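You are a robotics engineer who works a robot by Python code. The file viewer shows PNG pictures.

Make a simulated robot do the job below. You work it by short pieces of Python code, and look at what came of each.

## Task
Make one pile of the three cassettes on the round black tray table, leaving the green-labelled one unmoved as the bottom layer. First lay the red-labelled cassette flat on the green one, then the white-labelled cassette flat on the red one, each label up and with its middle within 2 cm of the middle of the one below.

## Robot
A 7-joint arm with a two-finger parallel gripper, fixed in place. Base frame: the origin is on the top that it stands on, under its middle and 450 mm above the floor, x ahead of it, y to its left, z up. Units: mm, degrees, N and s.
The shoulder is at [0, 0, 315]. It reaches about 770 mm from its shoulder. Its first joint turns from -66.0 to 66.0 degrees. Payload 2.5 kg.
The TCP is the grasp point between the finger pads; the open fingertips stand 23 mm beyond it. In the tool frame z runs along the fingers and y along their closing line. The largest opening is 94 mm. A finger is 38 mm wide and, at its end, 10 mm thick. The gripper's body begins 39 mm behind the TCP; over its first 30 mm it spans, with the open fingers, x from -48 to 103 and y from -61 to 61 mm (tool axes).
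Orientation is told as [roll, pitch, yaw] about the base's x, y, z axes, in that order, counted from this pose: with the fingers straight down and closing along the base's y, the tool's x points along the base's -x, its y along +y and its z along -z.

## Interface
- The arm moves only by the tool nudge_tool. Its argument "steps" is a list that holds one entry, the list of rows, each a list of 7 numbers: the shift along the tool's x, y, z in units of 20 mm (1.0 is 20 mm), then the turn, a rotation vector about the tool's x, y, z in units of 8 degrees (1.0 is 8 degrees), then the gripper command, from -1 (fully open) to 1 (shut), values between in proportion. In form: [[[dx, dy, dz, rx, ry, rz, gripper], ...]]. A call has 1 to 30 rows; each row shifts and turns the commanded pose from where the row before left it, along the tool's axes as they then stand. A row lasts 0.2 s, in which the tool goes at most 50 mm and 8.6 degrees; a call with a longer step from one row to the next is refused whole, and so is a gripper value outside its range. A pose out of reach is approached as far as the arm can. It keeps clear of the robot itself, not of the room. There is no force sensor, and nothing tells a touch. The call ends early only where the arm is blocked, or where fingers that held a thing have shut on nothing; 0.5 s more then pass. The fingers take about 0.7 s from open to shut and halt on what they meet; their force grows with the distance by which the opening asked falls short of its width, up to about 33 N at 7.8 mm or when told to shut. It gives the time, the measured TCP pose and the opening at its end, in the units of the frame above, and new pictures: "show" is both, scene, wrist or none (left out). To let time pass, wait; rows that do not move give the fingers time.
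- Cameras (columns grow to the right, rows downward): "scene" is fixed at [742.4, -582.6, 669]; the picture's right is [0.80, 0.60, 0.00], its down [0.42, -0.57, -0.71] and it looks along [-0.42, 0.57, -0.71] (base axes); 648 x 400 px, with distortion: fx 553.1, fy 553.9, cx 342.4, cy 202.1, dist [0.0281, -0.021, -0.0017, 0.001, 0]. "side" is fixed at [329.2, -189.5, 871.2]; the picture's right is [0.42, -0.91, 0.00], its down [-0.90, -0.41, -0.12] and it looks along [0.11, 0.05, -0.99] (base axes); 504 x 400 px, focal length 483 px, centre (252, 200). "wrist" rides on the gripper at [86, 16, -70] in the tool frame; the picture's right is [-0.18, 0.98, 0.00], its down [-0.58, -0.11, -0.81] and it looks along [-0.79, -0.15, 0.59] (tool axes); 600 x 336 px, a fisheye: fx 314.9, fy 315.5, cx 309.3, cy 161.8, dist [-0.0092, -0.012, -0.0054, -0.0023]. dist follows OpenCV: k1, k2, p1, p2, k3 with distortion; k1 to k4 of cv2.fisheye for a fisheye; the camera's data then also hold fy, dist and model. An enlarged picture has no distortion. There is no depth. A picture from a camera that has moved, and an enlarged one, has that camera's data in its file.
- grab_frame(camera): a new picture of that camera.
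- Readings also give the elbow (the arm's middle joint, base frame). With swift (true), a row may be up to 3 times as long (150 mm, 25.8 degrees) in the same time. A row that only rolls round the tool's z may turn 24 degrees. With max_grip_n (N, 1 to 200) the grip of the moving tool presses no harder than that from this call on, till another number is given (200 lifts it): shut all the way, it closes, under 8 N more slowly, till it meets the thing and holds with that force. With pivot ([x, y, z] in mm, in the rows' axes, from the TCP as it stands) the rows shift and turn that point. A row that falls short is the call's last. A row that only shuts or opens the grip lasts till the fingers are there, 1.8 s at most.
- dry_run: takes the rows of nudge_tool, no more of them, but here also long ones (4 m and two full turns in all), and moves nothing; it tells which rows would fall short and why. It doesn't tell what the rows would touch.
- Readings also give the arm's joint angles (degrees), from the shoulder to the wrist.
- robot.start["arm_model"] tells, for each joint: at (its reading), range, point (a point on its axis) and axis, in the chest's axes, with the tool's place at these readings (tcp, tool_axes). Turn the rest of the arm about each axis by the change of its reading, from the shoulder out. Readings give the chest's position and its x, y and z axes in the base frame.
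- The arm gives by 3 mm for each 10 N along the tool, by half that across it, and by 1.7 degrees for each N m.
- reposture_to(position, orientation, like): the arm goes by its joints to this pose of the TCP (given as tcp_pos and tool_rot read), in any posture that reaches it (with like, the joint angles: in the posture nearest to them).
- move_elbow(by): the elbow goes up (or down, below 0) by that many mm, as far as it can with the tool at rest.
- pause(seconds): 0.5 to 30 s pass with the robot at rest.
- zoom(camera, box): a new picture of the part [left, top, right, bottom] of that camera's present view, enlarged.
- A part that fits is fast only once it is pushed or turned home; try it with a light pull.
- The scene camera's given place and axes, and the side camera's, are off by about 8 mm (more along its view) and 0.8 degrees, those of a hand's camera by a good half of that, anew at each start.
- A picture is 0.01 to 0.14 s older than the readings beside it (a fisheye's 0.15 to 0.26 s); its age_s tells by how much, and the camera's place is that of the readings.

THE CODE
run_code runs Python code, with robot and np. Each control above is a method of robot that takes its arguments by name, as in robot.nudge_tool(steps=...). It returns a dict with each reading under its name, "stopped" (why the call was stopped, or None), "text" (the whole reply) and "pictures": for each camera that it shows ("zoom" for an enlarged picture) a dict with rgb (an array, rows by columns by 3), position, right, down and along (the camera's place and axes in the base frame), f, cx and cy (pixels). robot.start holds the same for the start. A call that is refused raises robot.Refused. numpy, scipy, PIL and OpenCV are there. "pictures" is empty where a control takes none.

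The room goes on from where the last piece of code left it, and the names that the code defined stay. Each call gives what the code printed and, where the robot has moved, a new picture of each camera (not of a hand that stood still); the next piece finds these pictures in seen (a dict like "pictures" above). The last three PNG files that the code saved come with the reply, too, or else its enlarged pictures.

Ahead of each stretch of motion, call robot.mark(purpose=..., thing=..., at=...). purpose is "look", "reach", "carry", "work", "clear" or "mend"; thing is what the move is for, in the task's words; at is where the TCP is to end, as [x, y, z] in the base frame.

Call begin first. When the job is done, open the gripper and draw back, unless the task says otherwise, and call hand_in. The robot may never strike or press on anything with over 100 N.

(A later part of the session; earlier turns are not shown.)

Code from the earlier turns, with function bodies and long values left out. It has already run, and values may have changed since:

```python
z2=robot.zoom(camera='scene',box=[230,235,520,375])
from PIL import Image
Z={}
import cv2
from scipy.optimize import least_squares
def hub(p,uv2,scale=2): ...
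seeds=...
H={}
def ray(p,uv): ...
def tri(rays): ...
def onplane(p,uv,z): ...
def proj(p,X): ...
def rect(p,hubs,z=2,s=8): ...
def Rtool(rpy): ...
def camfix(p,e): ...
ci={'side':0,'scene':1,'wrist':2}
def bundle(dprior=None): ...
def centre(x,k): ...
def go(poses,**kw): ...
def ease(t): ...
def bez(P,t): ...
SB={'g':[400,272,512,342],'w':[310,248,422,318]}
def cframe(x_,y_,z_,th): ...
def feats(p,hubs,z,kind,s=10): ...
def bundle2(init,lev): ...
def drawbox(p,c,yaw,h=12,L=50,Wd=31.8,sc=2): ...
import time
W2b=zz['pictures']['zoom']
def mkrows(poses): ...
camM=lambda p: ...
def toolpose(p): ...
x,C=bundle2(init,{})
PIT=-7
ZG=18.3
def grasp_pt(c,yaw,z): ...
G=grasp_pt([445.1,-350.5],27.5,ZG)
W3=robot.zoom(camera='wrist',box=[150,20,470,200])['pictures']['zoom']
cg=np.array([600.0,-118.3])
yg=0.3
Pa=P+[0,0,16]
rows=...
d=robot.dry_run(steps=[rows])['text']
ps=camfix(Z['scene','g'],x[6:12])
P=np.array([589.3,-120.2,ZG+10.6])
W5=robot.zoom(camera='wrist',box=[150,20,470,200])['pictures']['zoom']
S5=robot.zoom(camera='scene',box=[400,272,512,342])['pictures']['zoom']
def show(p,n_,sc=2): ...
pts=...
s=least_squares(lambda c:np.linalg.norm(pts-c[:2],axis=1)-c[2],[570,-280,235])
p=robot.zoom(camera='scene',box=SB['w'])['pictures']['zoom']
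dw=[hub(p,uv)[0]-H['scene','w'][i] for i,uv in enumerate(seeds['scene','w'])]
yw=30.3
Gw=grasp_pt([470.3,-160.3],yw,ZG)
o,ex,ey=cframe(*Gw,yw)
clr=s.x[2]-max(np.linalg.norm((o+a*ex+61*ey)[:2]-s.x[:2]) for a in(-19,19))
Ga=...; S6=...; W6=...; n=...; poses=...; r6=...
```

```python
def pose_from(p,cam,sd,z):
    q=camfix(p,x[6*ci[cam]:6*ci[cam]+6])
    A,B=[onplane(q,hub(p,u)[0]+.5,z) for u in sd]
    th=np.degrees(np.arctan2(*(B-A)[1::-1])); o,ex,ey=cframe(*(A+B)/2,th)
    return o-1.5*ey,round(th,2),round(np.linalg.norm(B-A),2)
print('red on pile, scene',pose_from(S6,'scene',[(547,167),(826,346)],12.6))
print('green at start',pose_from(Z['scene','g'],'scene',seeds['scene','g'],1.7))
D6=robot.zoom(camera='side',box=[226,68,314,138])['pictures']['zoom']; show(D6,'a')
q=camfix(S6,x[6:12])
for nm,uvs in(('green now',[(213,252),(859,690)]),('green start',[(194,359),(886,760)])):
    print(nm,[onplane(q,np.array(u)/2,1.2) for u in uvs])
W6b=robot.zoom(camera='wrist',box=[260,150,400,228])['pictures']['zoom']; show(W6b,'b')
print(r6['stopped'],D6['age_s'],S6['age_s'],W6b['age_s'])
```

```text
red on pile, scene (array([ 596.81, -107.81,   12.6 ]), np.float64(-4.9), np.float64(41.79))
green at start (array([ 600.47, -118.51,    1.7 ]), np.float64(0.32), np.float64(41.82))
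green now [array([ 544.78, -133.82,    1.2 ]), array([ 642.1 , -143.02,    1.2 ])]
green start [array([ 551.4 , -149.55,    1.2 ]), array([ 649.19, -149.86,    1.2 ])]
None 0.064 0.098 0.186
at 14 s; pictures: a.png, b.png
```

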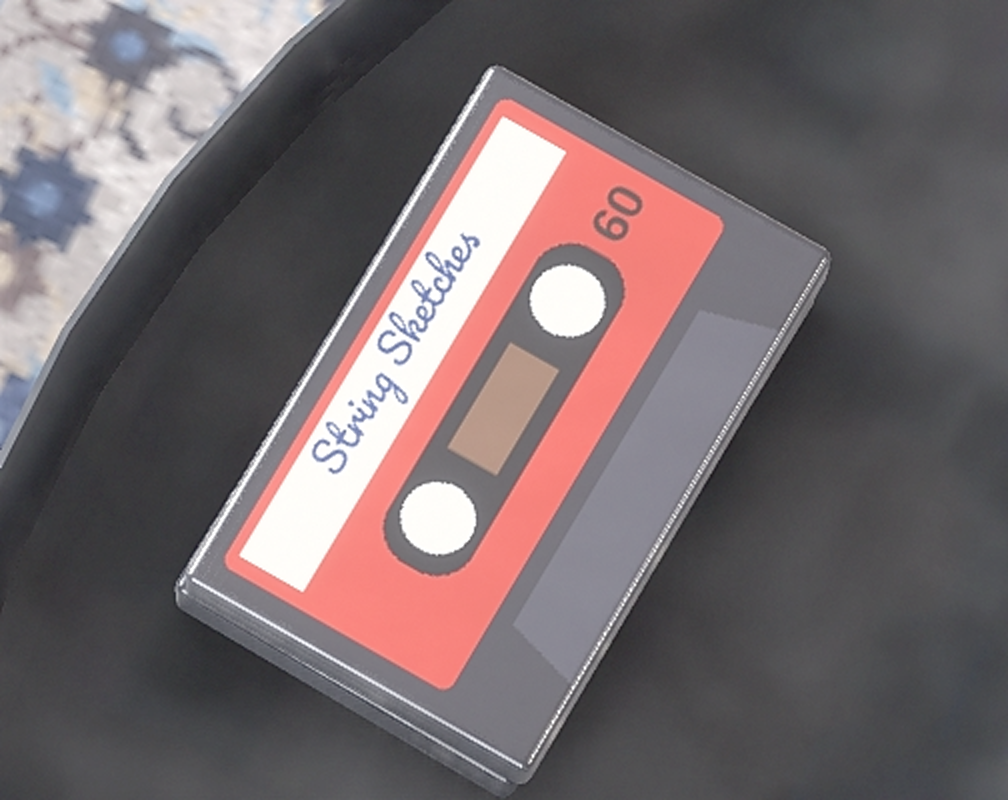

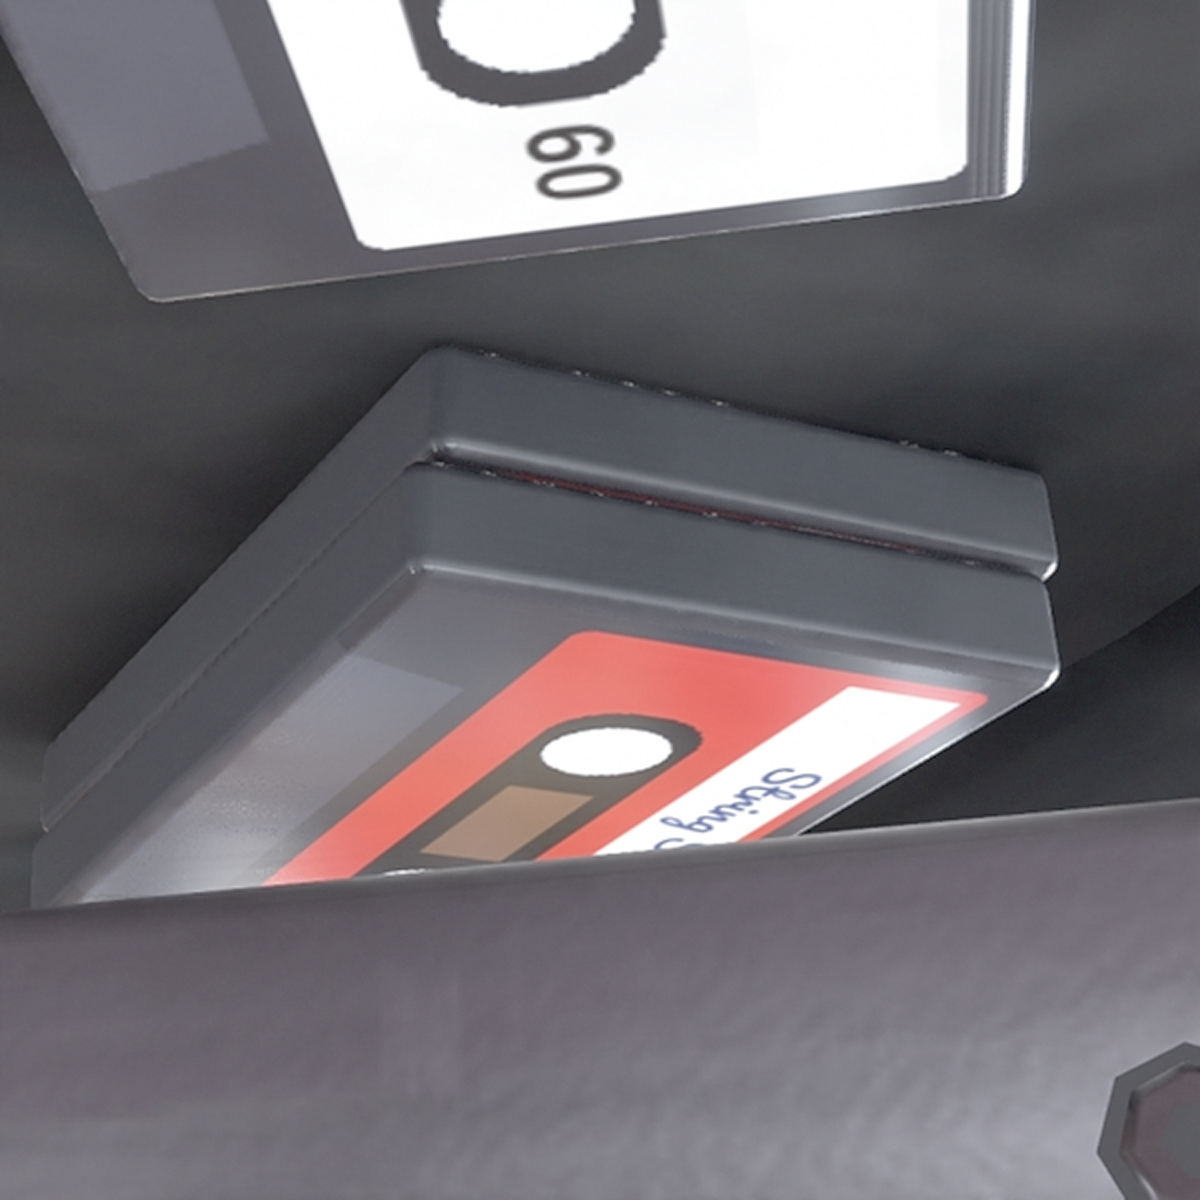

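```python
print('side ',D6['age_s'],pose_from(D6,'side',[(438,517),(567,300)],12.6), 'ref green',pose_from(Z['side','g'],'side',seeds['side','g'],1.7))
print('scene',S6['age_s'],pose_from(S6,'scene',[(547,167),(826,346)],12.6))
q=camfix(W6b,x[12:18]); print('wrist hub0',onplane(q,hub(W6b,(607,752))[0]+.5,12.6),'scene hub0',onplane(camfix(S6,x[6:12]),hub(S6,(547,167))[0]+.5,12.6))
print('white by wrist',pose_from(W6,'wrist',[(649,572),(706,819)],1.7),pose_from(W6,'wrist',[(649,572),(706,819)],3.2))
time.sleep(1.0)
g=robot.grab_frame(camera='scene'); print(g['text'])
S6c=robot.zoom(camera='scene',box=[400,272,512,342])['pictures']['zoom']
print('scene again',pose_from(S6c,'scene',[(547,167),(826,346)],12.6))
```

```text
side  0.064 (array([ 596.82, -107.95,   12.6 ]), np.float64(-4.91), np.float64(41.78)) ref green (array([ 600.42, -118.51,    1.7 ]), np.float64(0.36), np.float64(41.8))
scene 0.098 (array([ 596.81, -107.81,   12.6 ]), np.float64(-4.9), np.float64(41.79))
wrist hub0 [ 583.38 -102.21   12.6 ] scene hub0 [ 576.11 -104.53   12.6 ]
white by wrist (array([ 473.47, -158.54,    1.7 ]), np.float64(30.12), np.float64(42.99)) (array([ 471.94, -159.21,    3.2 ]), np.float64(30.12), np.float64(42.35))
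taken
scene again (array([ 596.81, -107.81,   12.6 ]), np.float64(-4.9), np.float64(41.79))
at 14 s; pictures: 057_zoom.png
```

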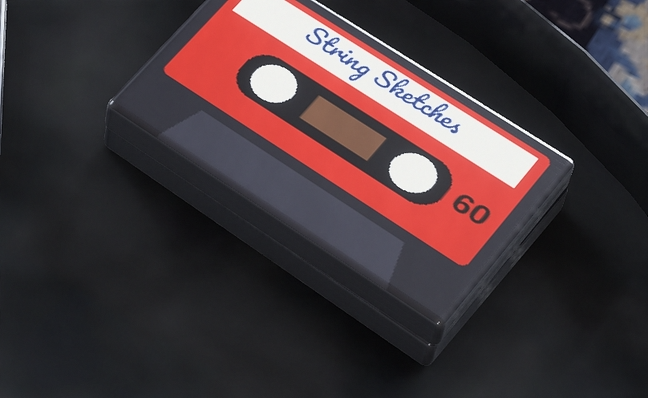

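```python
def height(p,sd):
    q=camfix(p,x[12:18]); f=feats(q,[hub(p,u)[0] for u in sd],4,'')
    A,B=[onplane(q,f[i],4) for i in(0,1)]; k=41.8/np.linalg.norm(B-A)
    A=q['position']+(A-q['position'])*k;B=q['position']+(B-q['position'])*k
    t,R=toolpose(p); th=np.degrees(np.arctan2(*(B-A)[1::-1])); o,ex,ey=cframe(*(A+B)/2,th); d=o-1.5*ey-t
    return np.array([d@ex,d@ey,d[2]]),round(th,2)
print('grasp red',height(W3,[(601,621),(650,796)]))
print('above red (cmd 39)',height(W2b,[(600,492),(673,801)]))
print('above white (cmd 42.3)',height(W6,[(649,572),(706,819)]))
ZG=21.0
M=grasp_pt([596.4,-108.8],-5.0,ZG); Ma=np.r_[M[:2],50]
robot.mark(purpose='mend',thing='green-labelled cassette',at=[float(round(v,1)) for v in M])
n=9
poses=[(bez([Ga,Ga+[10,5,30],Ma+[-10,-5,25],Ma],ease(i/n)),(PIT,yw+(-5-yw)*ease(i/n)),-0.7) for i in range(1,n+1)]
print(np.array([np.r_[p[0],p[1][1]] for p in poses]))
rows,_,_=mkrows(poses+[(M,(PIT,-5),-.7),(grasp_pt([600.3,-119.8],.3,ZG),(PIT,.3),-.7)])
print(robot.dry_run(steps=[rows])['text'])
```

```text
grasp red (array([ 11.97,  -0.53, -15.15]), np.float64(27.82))
above red (cmd 39) (array([ -2.35,  -3.26, -37.95]), np.float64(27.57))
above white (cmd 42.3) (array([ 12.24,  -0.39, -39.88]), np.float64(30.14))
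[[ 462.16 -165.19   45.29   29.09]
 [ 468.73 -162.07   52.35   25.85]
 [ 484.37 -154.79   60.12   21.15]
 [ 508.96 -143.4    65.56   15.58]
 [ 537.28 -130.3    66.85    9.72]
 [ 561.88 -118.9    63.87    4.15]
 [ 577.51 -111.62   58.14   -0.55]
 [ 584.09 -108.5    52.47   -3.79]
 [ 585.44 -107.84   50.     -5.  ]]
every row is in reach
at 14 s; pictures: scene, wrist, side
```

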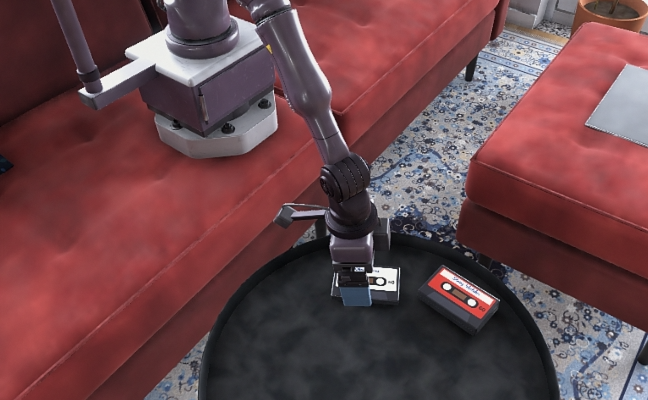

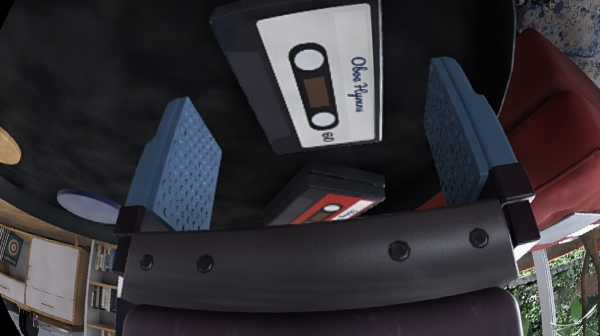

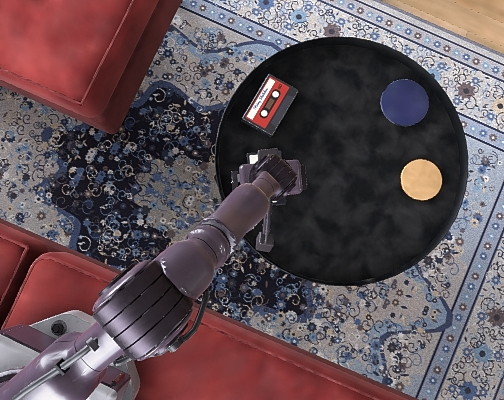

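```python
ZG=20.5; M[2]=ZG
robot.mark(purpose='mend',thing='green-labelled cassette',at=[float(round(v,1)) for v in M])
r7=go(poses)
W7=robot.zoom(camera='wrist',box=[170,5,430,151])['pictures']['zoom']
S7=robot.zoom(camera='scene',box=[400,272,512,342])['pictures']['zoom']
show(W7,'a');show(S7,'b')
```

```text
cmd [ 585.44 -107.84   50.  ] | time_s: 16.2
tcp_pos: [583.7, -107.6, 52.4]
tool_rot: [0.4, -6.9, -5.2]
finger_gap: 79.4
joint angles: [10.1, 78.9, -2.1, 40.9, 3.7, 53.4, -7.2]
elbow: [295.3, -53.4, 347.9]
joints allow a turn about the tool's z of: [190.0, -180.0]
chest position: [0.8, 0.2, 315.0]
chest axes: [[1.0, 0.0, 0.0], [0.0, 1.0, 0.0], [0.0, 0.0, 1.0]]
at 16 s; pictures: scene, wrist, side, a.png, b.png
```

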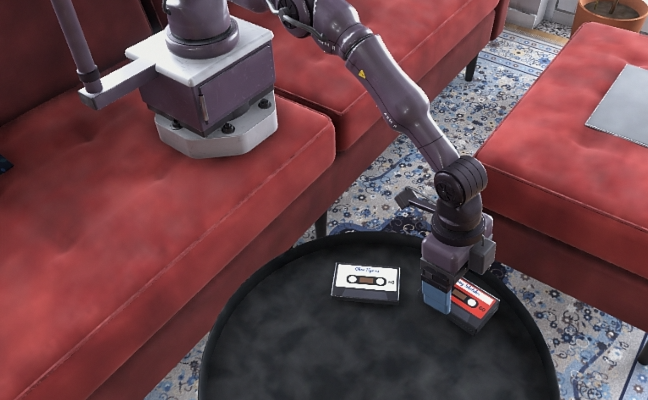

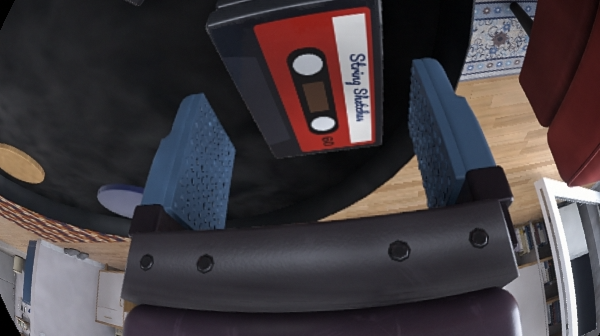

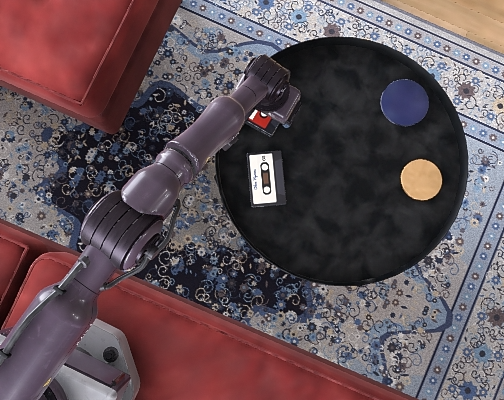

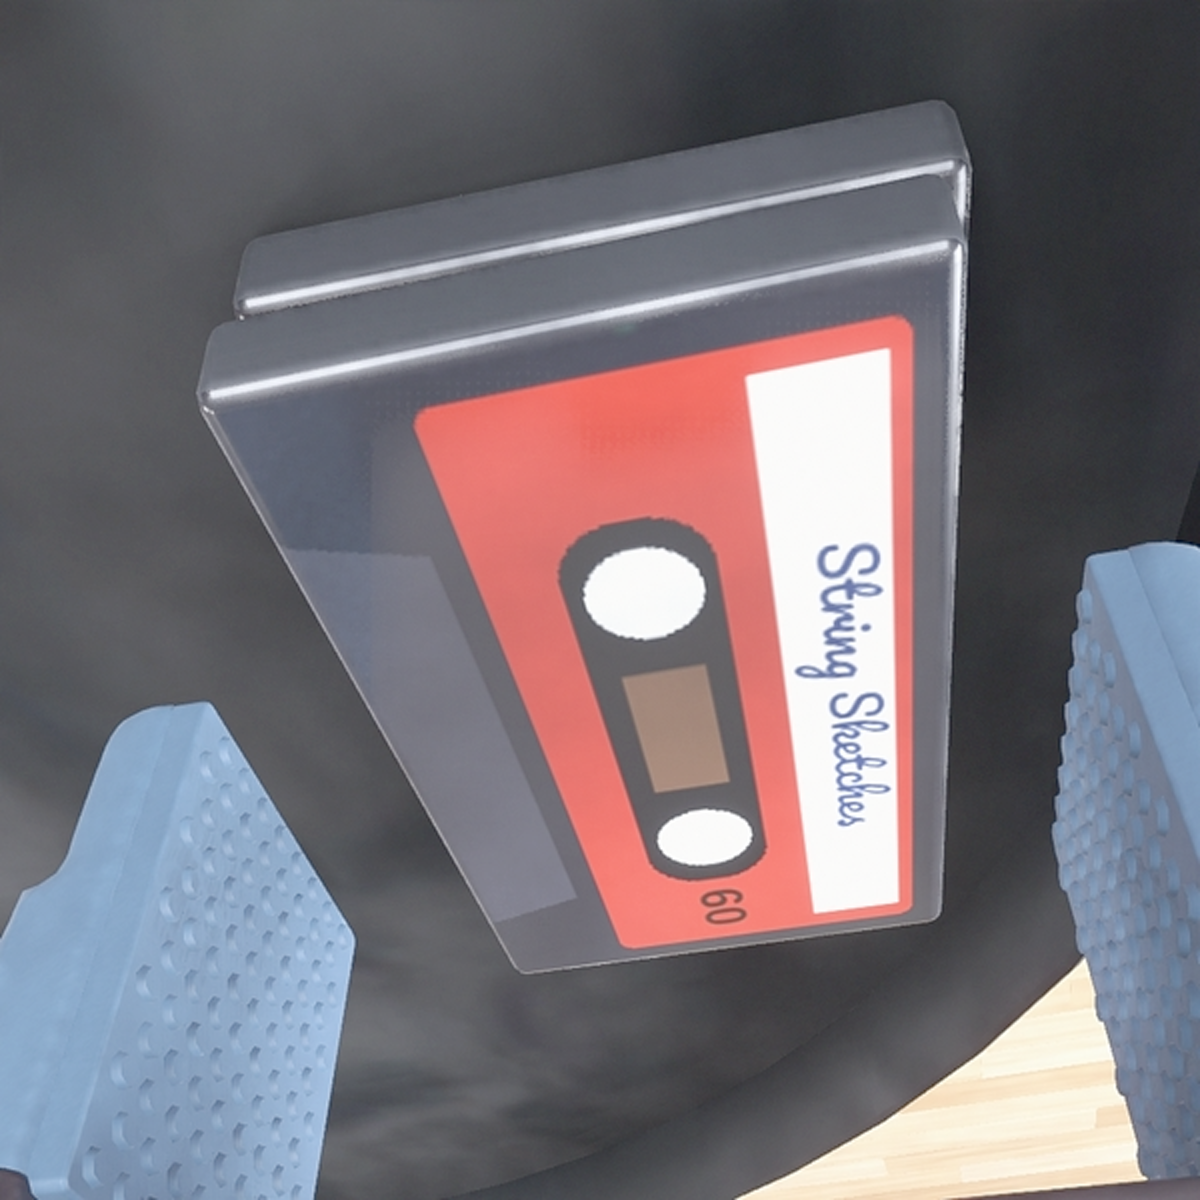

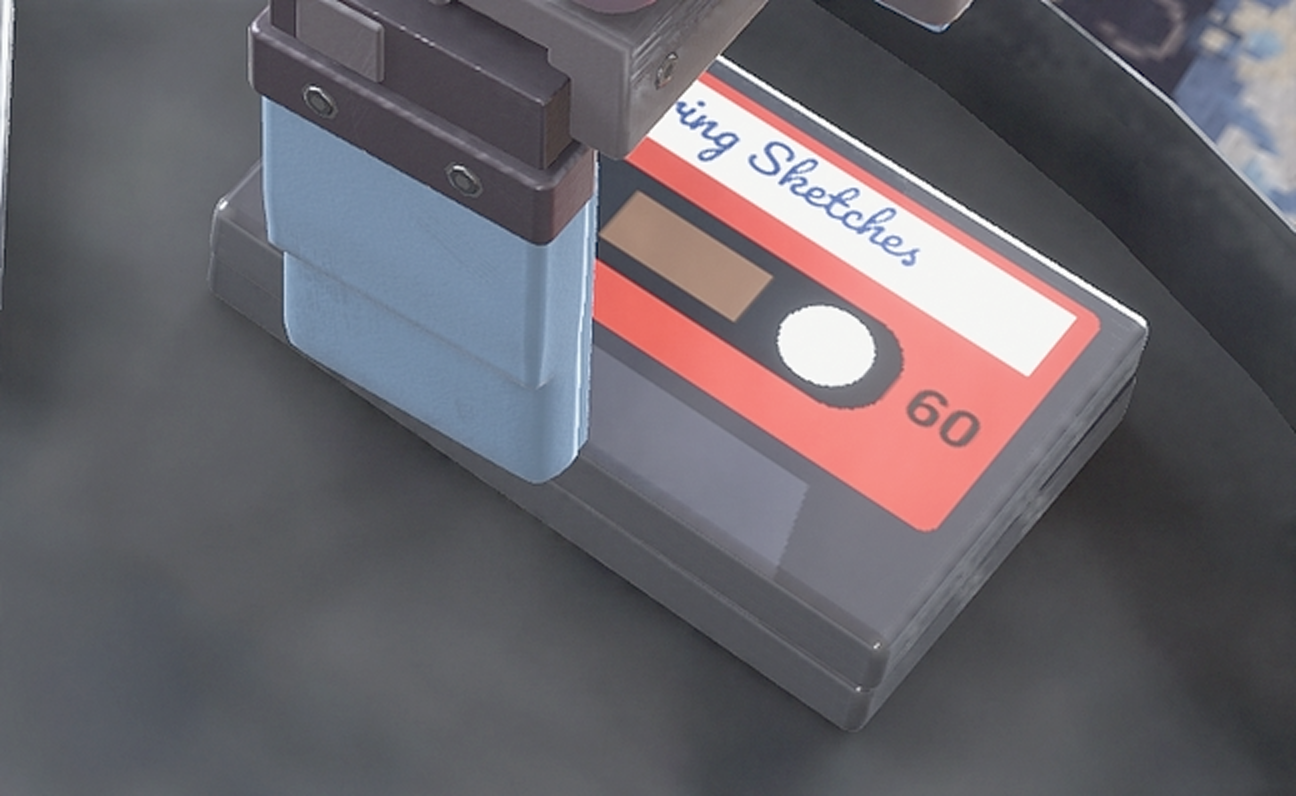

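```python
h7=height(W7,[(644,592),(704,837)]); print(h7,toolpose(W7)[0])
dz=-h7[0][2]-(17.6-11.0)
M[2]=50-dz; print(M)
assert 19<M[2]<22.5 and abs(h7[0][1])<3
n=4
poses=[(Ma+(M-Ma)*ease(i/n),(PIT,-5),-0.7) for i in range(1,n+1)]+[(M,(PIT,-5),1)]
go(poses)
M2=grasp_pt([600.3,-119.8],.3,M[2])
robot.mark(purpose='mend',thing='green-labelled cassette',at=[float(round(v,1)) for v in M2])
r8=go([(M+(M2-M)*ease(i/n),(PIT,-5+5.3*ease(i/n)),1) for i in range(1,n+1)])
S8=robot.zoom(camera='scene',box=[400,272,512,342])['pictures']['zoom']
drawbox(camfix(S8,x[6:12]),*C['g'],h=11).save('a.png')
print(onplane(camfix(S8,x[6:12]),hub(S8,(820,408))[0]+.5,12.6),onplane(camfix(S8,x[6:12]),H['scene','g'][1]+.5,1.7))
```

```text
(array([ 11.81,  -0.53, -36.58]), np.float64(-4.98)) [ 585.03 -109.27   52.09]
[ 585.44 -107.84   20.02]
cmd [ 585.44 -107.84   20.02] | time_s: 18.4
tcp_pos: [583.1, -109.3, 21.8]
tool_rot: [-0.2, -7.0, -5.1]
finger_gap: 63.6
joint angles: [10.0, 83.6, -2.3, 37.3, 3.5, 52.3, -7.0]
elbow: [294.5, -56.1, 322.7]
joints allow a turn about the tool's z of: [190.0, -180.0]
chest position: [0.8, 0.2, 315.0]
chest axes: [[1.0, 0.0, 0.0], [0.0, 1.0, 0.0], [0.0, 0.0, 1.0]]
cmd [ 589.3  -119.86   20.02] | time_s: 19.4
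tcp_pos: [587.8, -119.5, 21.9]
tool_rot: [-0.1, -6.9, 0.1]
finger_gap: 63.6
joint angles: [11.6, 86.3, -1.0, 31.7, 2.9, 55.3, -13.3]
elbow: [296.5, -60.6, 306.8]
joints allow a turn about the tool's z of: [190.0, -170.0]
chest position: [0.8, 0.2, 315.0]
chest axes: [[1.0, 0.0, 0.0], [0.0, 1.0, 0.0], [0.0, 0.0, 1.0]]
[ 622.7 -115.9   12.6] [ 621.38 -116.89    1.7 ]
at 19 s; pictures: scene, wrist, side, a.png
```

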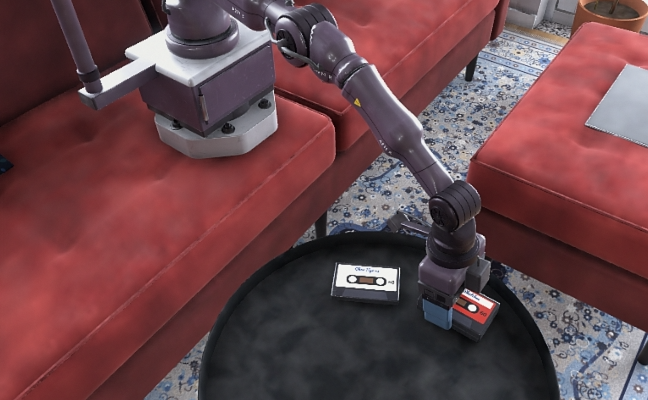

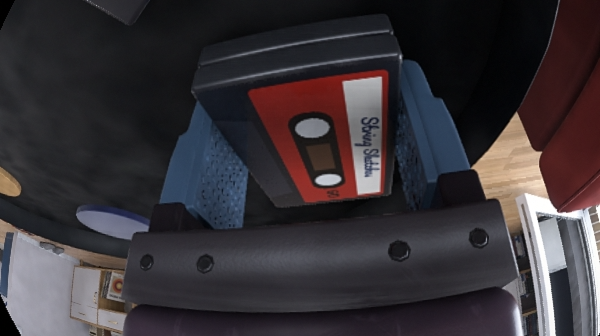

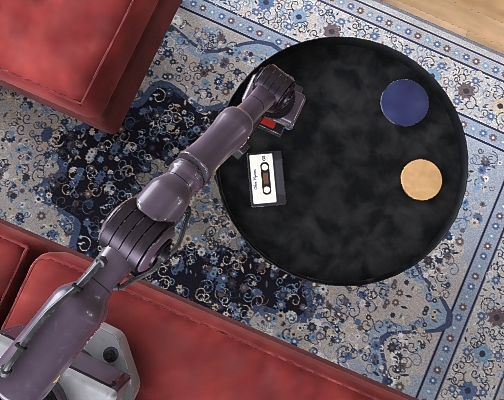

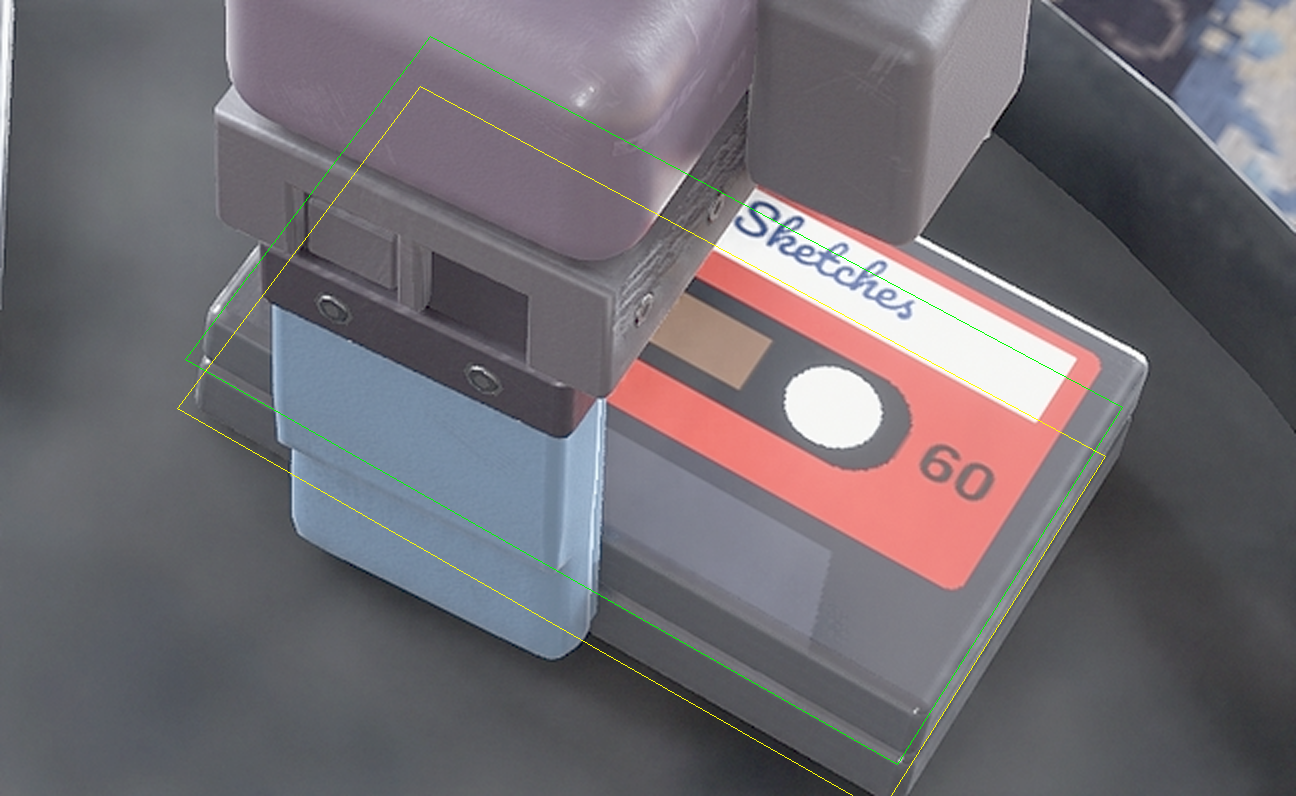

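```python
robot.mark(purpose='clear',thing='green-labelled cassette',at=[float(round(v,1)) for v in M2])
go([(M2,(PIT,yg),-0.72)])
S9=robot.zoom(camera='scene',box=[400,272,512,342])['pictures']['zoom']
d9=hub(S9,(832,408))[0]-hub(S8,(832,408))[0]; print('shift on release px',d9)
p=robot.zoom(camera='scene',box=SB['w'])['pictures']['zoom']
dw=[hub(p,uv)[0]-H['scene','w'][i] for i,uv in enumerate(seeds['scene','w'])]; print(dw)
if np.abs(d9).max()<6 and np.abs(dw).max()<2:
    Gw=grasp_pt([470.8,-160.1],30.2,20.2); Ga=np.r_[Gw[:2],40]
    robot.mark(purpose='reach',thing='white-labelled cassette',at=[float(round(v,1)) for v in Gw])
    U=M2+[0,0,22]; n=8
    poses=[(M2+[0,0,8],(PIT,yg),-.72),(U,(PIT,yg),-.72)]
    ts=[.13,.28,.44,.60,.75,.87,.96,1]
    poses+=[(bez([U,U+[0,0,38],Ga+[0,0,38],Ga],t),(PIT,yg+(30.2-yg)*ease(t)),-.72 if t<.2 else -1) for t in ts]
    print(np.array([np.r_[p[0],p[1][1]] for p in poses]))
    r9=go(poses)
    W9=robot.zoom(camera='wrist',box=[170,5,430,151])['pictures']['zoom']
    S10=robot.zoom(camera='scene',box=[400,272,512,342])['pictures']['zoom']
    show(W9,'a'); drawbox(camfix(S10,x[6:12]),*C['g'],h=11).save('b.png')
```

```text
cmd [ 589.3  -119.86   20.02] | time_s: 19.9
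tcp_pos: [587.6, -119.7, 21.6]
tool_rot: [-0.1, -6.9, 0.1]
finger_gap: 80.5
joint angles: [11.6, 86.3, -1.0, 31.7, 2.9, 55.3, -13.3]
elbow: [296.5, -60.6, 306.8]
joints allow a turn about the tool's z of: [190.0, -170.0]
chest position: [0.8, 0.2, 315.0]
chest axes: [[1.0, 0.0, 0.0], [0.0, 1.0, 0.0], [0.0, 0.0, 1.0]]
shift on release px [-1.52 -0.07]
[array([-0.02, -0.  ]), array([-0.05, -0.01])]
[[ 589.3  -119.86   28.02    0.3 ]
 [ 589.3  -119.86   42.02    0.3 ]
 [ 583.37 -121.98   54.82    1.68]
 [ 564.81 -128.61   64.62    6.02]
 [ 536.76 -138.65   69.28   12.57]
 [ 506.35 -149.52   68.07   19.68]
 [ 481.29 -158.48   61.69   25.53]
 [ 467.22 -163.51   52.99   28.82]
 [ 461.89 -165.42   44.39   30.06]
 [ 461.29 -165.63   40.     30.2 ]]
cmd [ 461.29 -165.63   40.  ] | time_s: 22.3
tcp_pos: [459.4, -165.9, 40.2]
tool_rot: [0.1, -7.1, 30.4]
finger_gap: 93.4
joint angles: [27.8, 61.7, 9.0, 82.6, -3.7, 32.0, -51.2]
elbow: [249.1, -127.5, 433.4]
joints allow a turn about the tool's z of: [260.0, -160.0]
chest position: [0.8, 0.2, 315.0]
chest axes: [[1.0, 0.0, 0.0], [0.0, 1.0, 0.0], [0.0, 0.0, 1.0]]
at 22 s; pictures: scene, wrist, side, a.png, b.png
```

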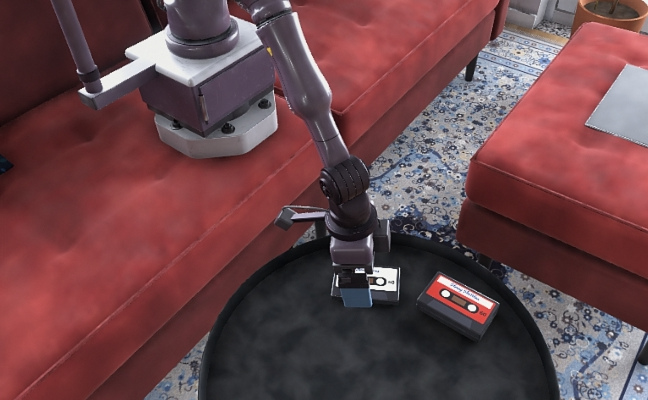

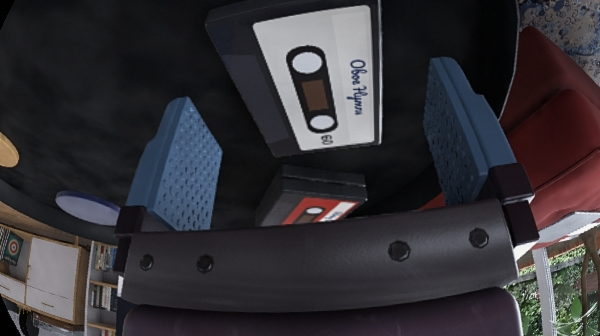

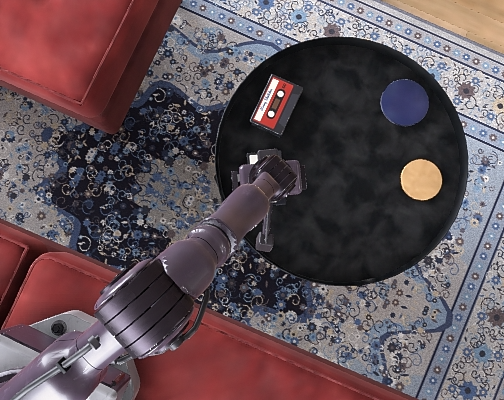

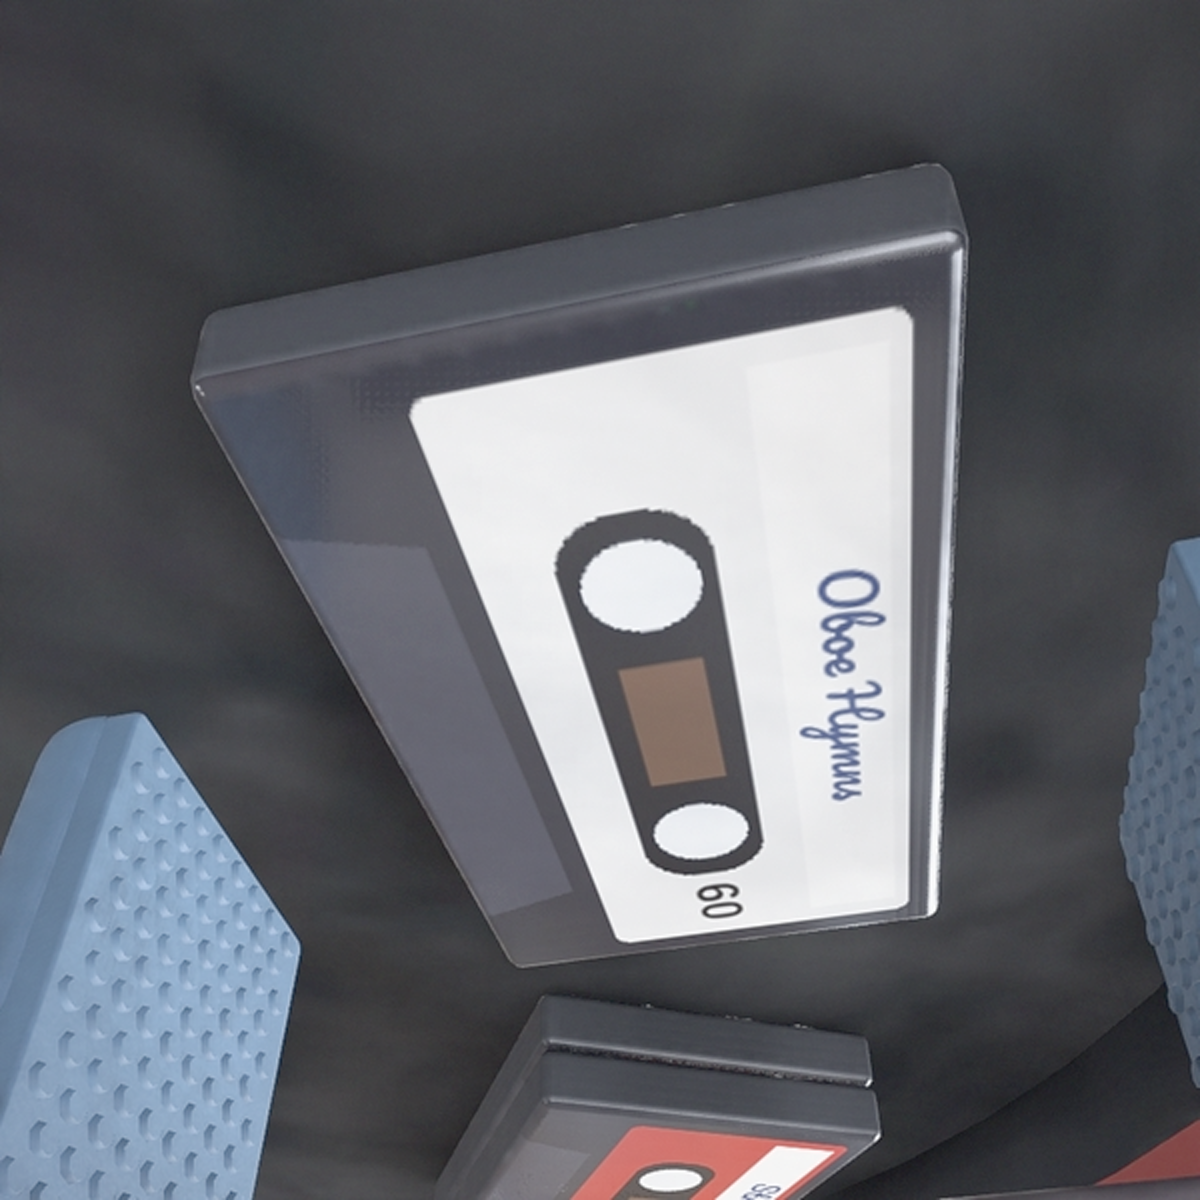

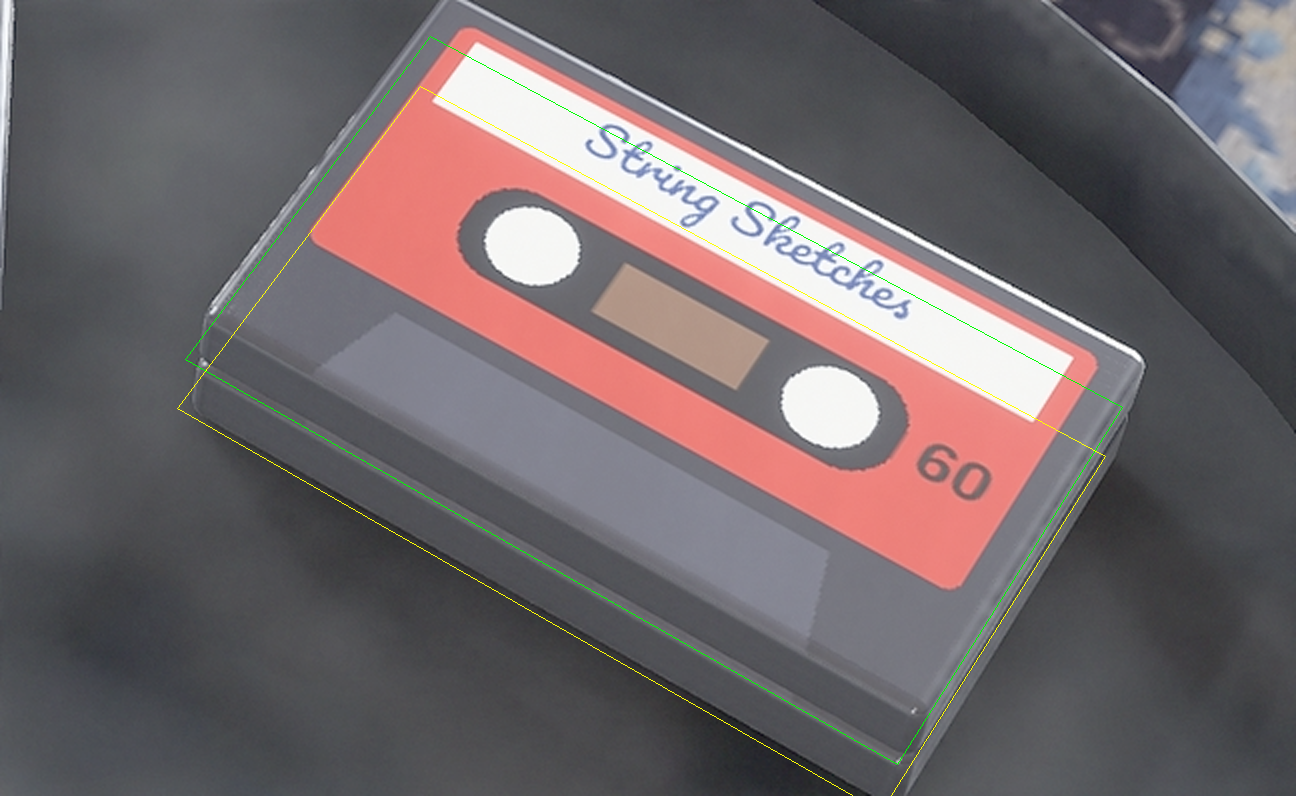

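```python
h9=height(W9,[(641,585),(701,831)]); print(h9)
print('red on pile',pose_from(S10,'scene',[(532,246),(830,406)],12.6))
Gw[2]=40-(-h9[0][2]-17.9); print(Gw)
assert 19<Gw[2]<22.5 and abs(h9[0][1])<3
robot.mark(purpose='reach',thing='white-labelled cassette',at=[float(round(v,1)) for v in Gw])
n=3
r10=go([(Ga+(Gw-Ga)*ease(i/n),(PIT,30.2),-1) for i in range(1,n+1)]+[(Gw,(PIT,30.2),1)])
W10=robot.zoom(camera='wrist',box=[150,20,470,200])['pictures']['zoom']; show(W10,'a')
print(height(W10,[(601,606),(650,784)]))
```

```text
(array([ 11.16,  -0.93, -36.8 ]), np.float64(30.24))
red on pile (array([ 601.49, -117.82,   12.6 ]), np.float64(0.63), np.float64(41.82))
[ 461.29 -165.63   21.1 ]
cmd [ 461.29 -165.63   21.1 ] | time_s: 24.6
tcp_pos: [459.1, -165.3, 22.3]
tool_rot: [0.1, -7.1, 30.3]
finger_gap: 63.2
joint angles: [27.7, 64.5, 8.7, 81.1, -3.8, 30.7, -51.3]
elbow: [250.6, -124.6, 421.5]
joints allow a turn about the tool's z of: [260.0, -160.0]
chest position: [0.8, 0.2, 315.0]
chest axes: [[1.0, 0.0, 0.0], [0.0, 1.0, 0.0], [0.0, 0.0, 1.0]]
(array([ 11.19,  -0.44, -17.59]), np.float64(30.4))
at 25 s; pictures: scene, wrist, side, a.png
```

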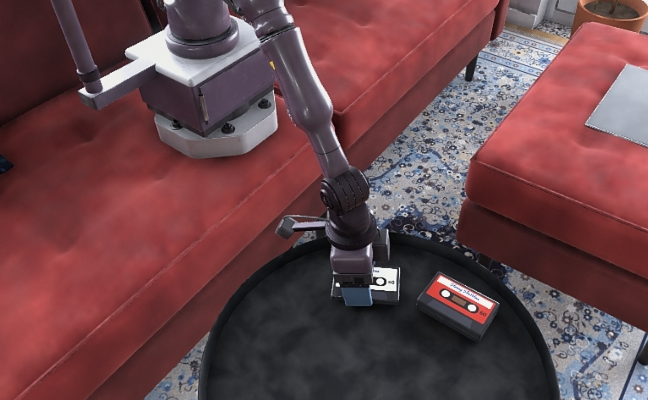

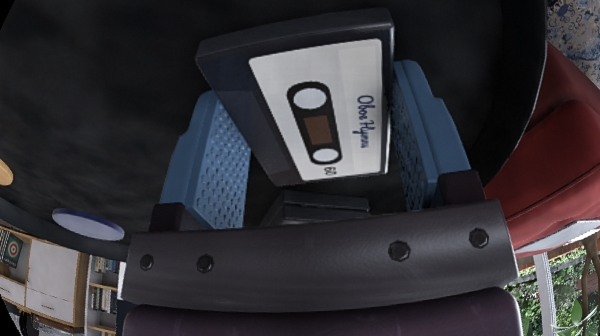

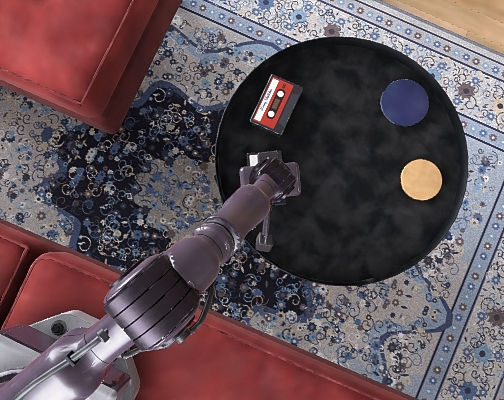

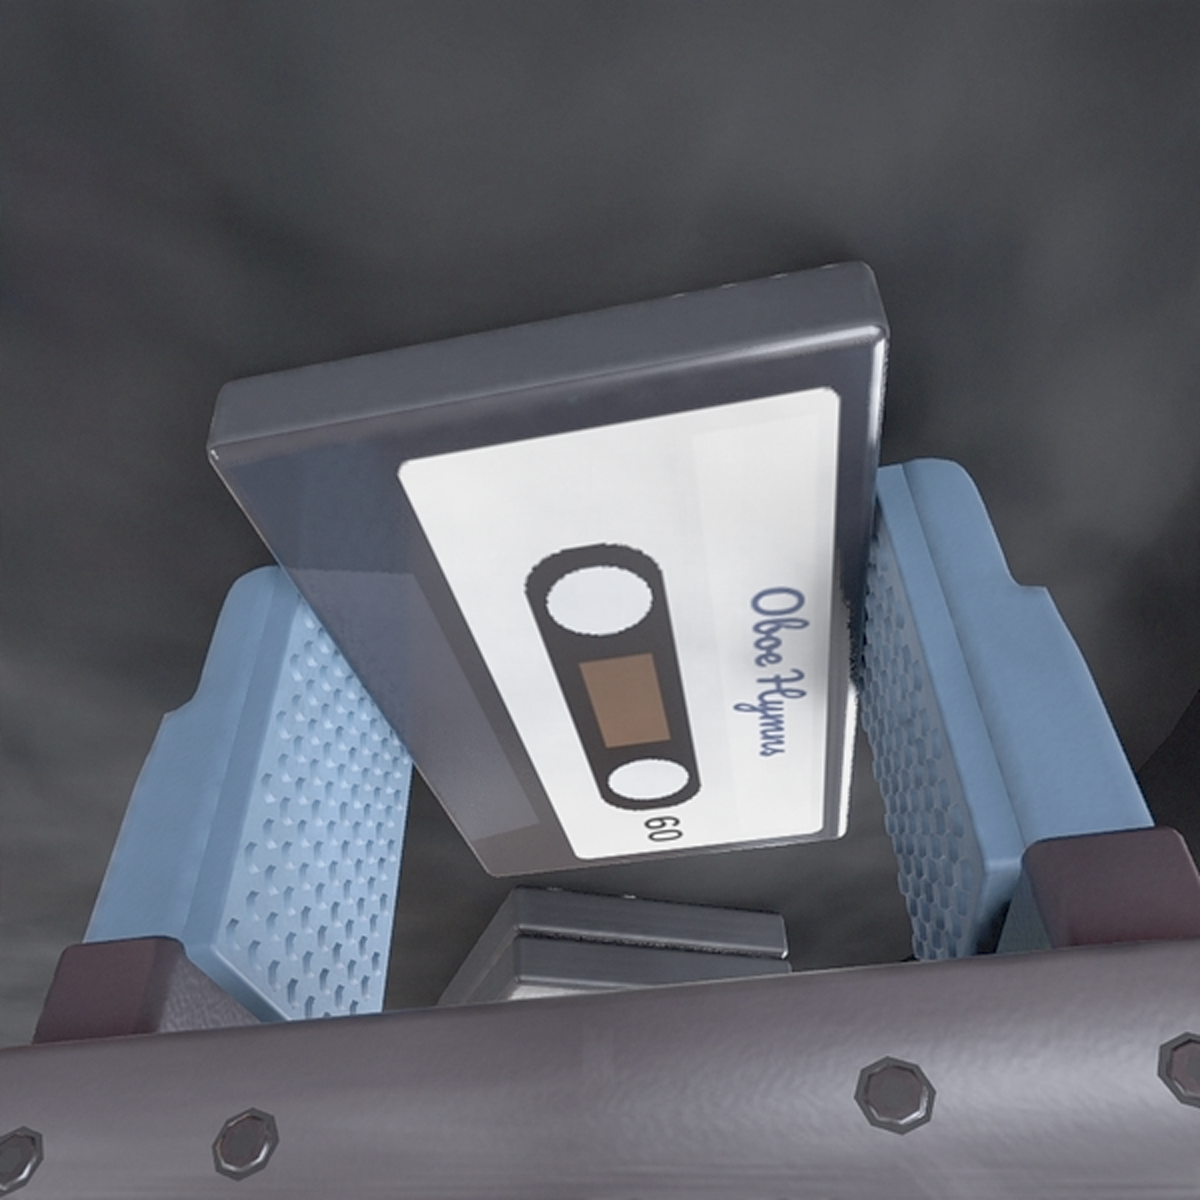

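```python
P=np.array([590.8,-119.8,42.6]); Pa=np.r_[P[:2],54]; yp=0.4
robot.mark(purpose='carry',thing='white-labelled cassette',at=[float(round(v,1)) for v in P])
U=Gw+[0,0,26]
poses=[(Gw+[0,0,9],(PIT,30.2),1),(U,(PIT,30.2),1)]
ts=[.14,.29,.45,.60,.75,.87,.96,1]
poses+=[(bez([U,U+[0,0,38],Pa+[0,0,30],Pa],t),(PIT,30.2+(yp-30.2)*ease(t)),1) for t in ts]
print(np.array([np.r_[p[0],p[1][1]] for p in poses]))
r11=go(poses)
W11=robot.zoom(camera='wrist',box=[150,20,470,200])['pictures']['zoom']; show(W11,'a')
S11=robot.zoom(camera='scene',box=[400,266,512,342])['pictures']['zoom']; drawbox(camfix(S11,x[6:12]),*C['g'],h=11).save('b.png')
print(height(W11,[(601,600),(648,779)]))
```

```text
[[ 461.29 -165.63   30.1    30.2 ]
 [ 461.29 -165.63   47.1    30.2 ]
 [ 468.2  -163.19   60.79   28.61]
 [ 487.65 -156.31   70.55   24.14]
 [ 516.37 -146.14   75.58   17.53]
 [ 545.21 -135.93   75.48   10.89]
 [ 570.56 -126.96   70.92    5.06]
 [ 584.8  -121.92   64.21    1.78]
 [ 590.19 -120.01   57.46    0.54]
 [ 590.8  -119.8    54.      0.4 ]]
cmd [ 590.8 -119.8   54. ] | time_s: 27.0
tcp_pos: [589.0, -120.5, 55.5]
tool_rot: [-0.1, -6.9, 0.5]
finger_gap: 63.2
joint angles: [11.6, 81.1, -1.0, 35.5, 2.8, 56.6, -13.5]
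elbow: [294.0, -56.7, 332.6]
joints allow a turn about the tool's z of: [200.0, -170.0]
chest position: [0.8, 0.2, 315.0]
chest axes: [[1.0, 0.0, 0.0], [0.0, 1.0, 0.0], [0.0, 0.0, 1.0]]
(array([ 11.84,  -0.63, -18.2 ]), np.float64(0.54))
at 27 s; pictures: scene, wrist, side, a.png, b.png
```

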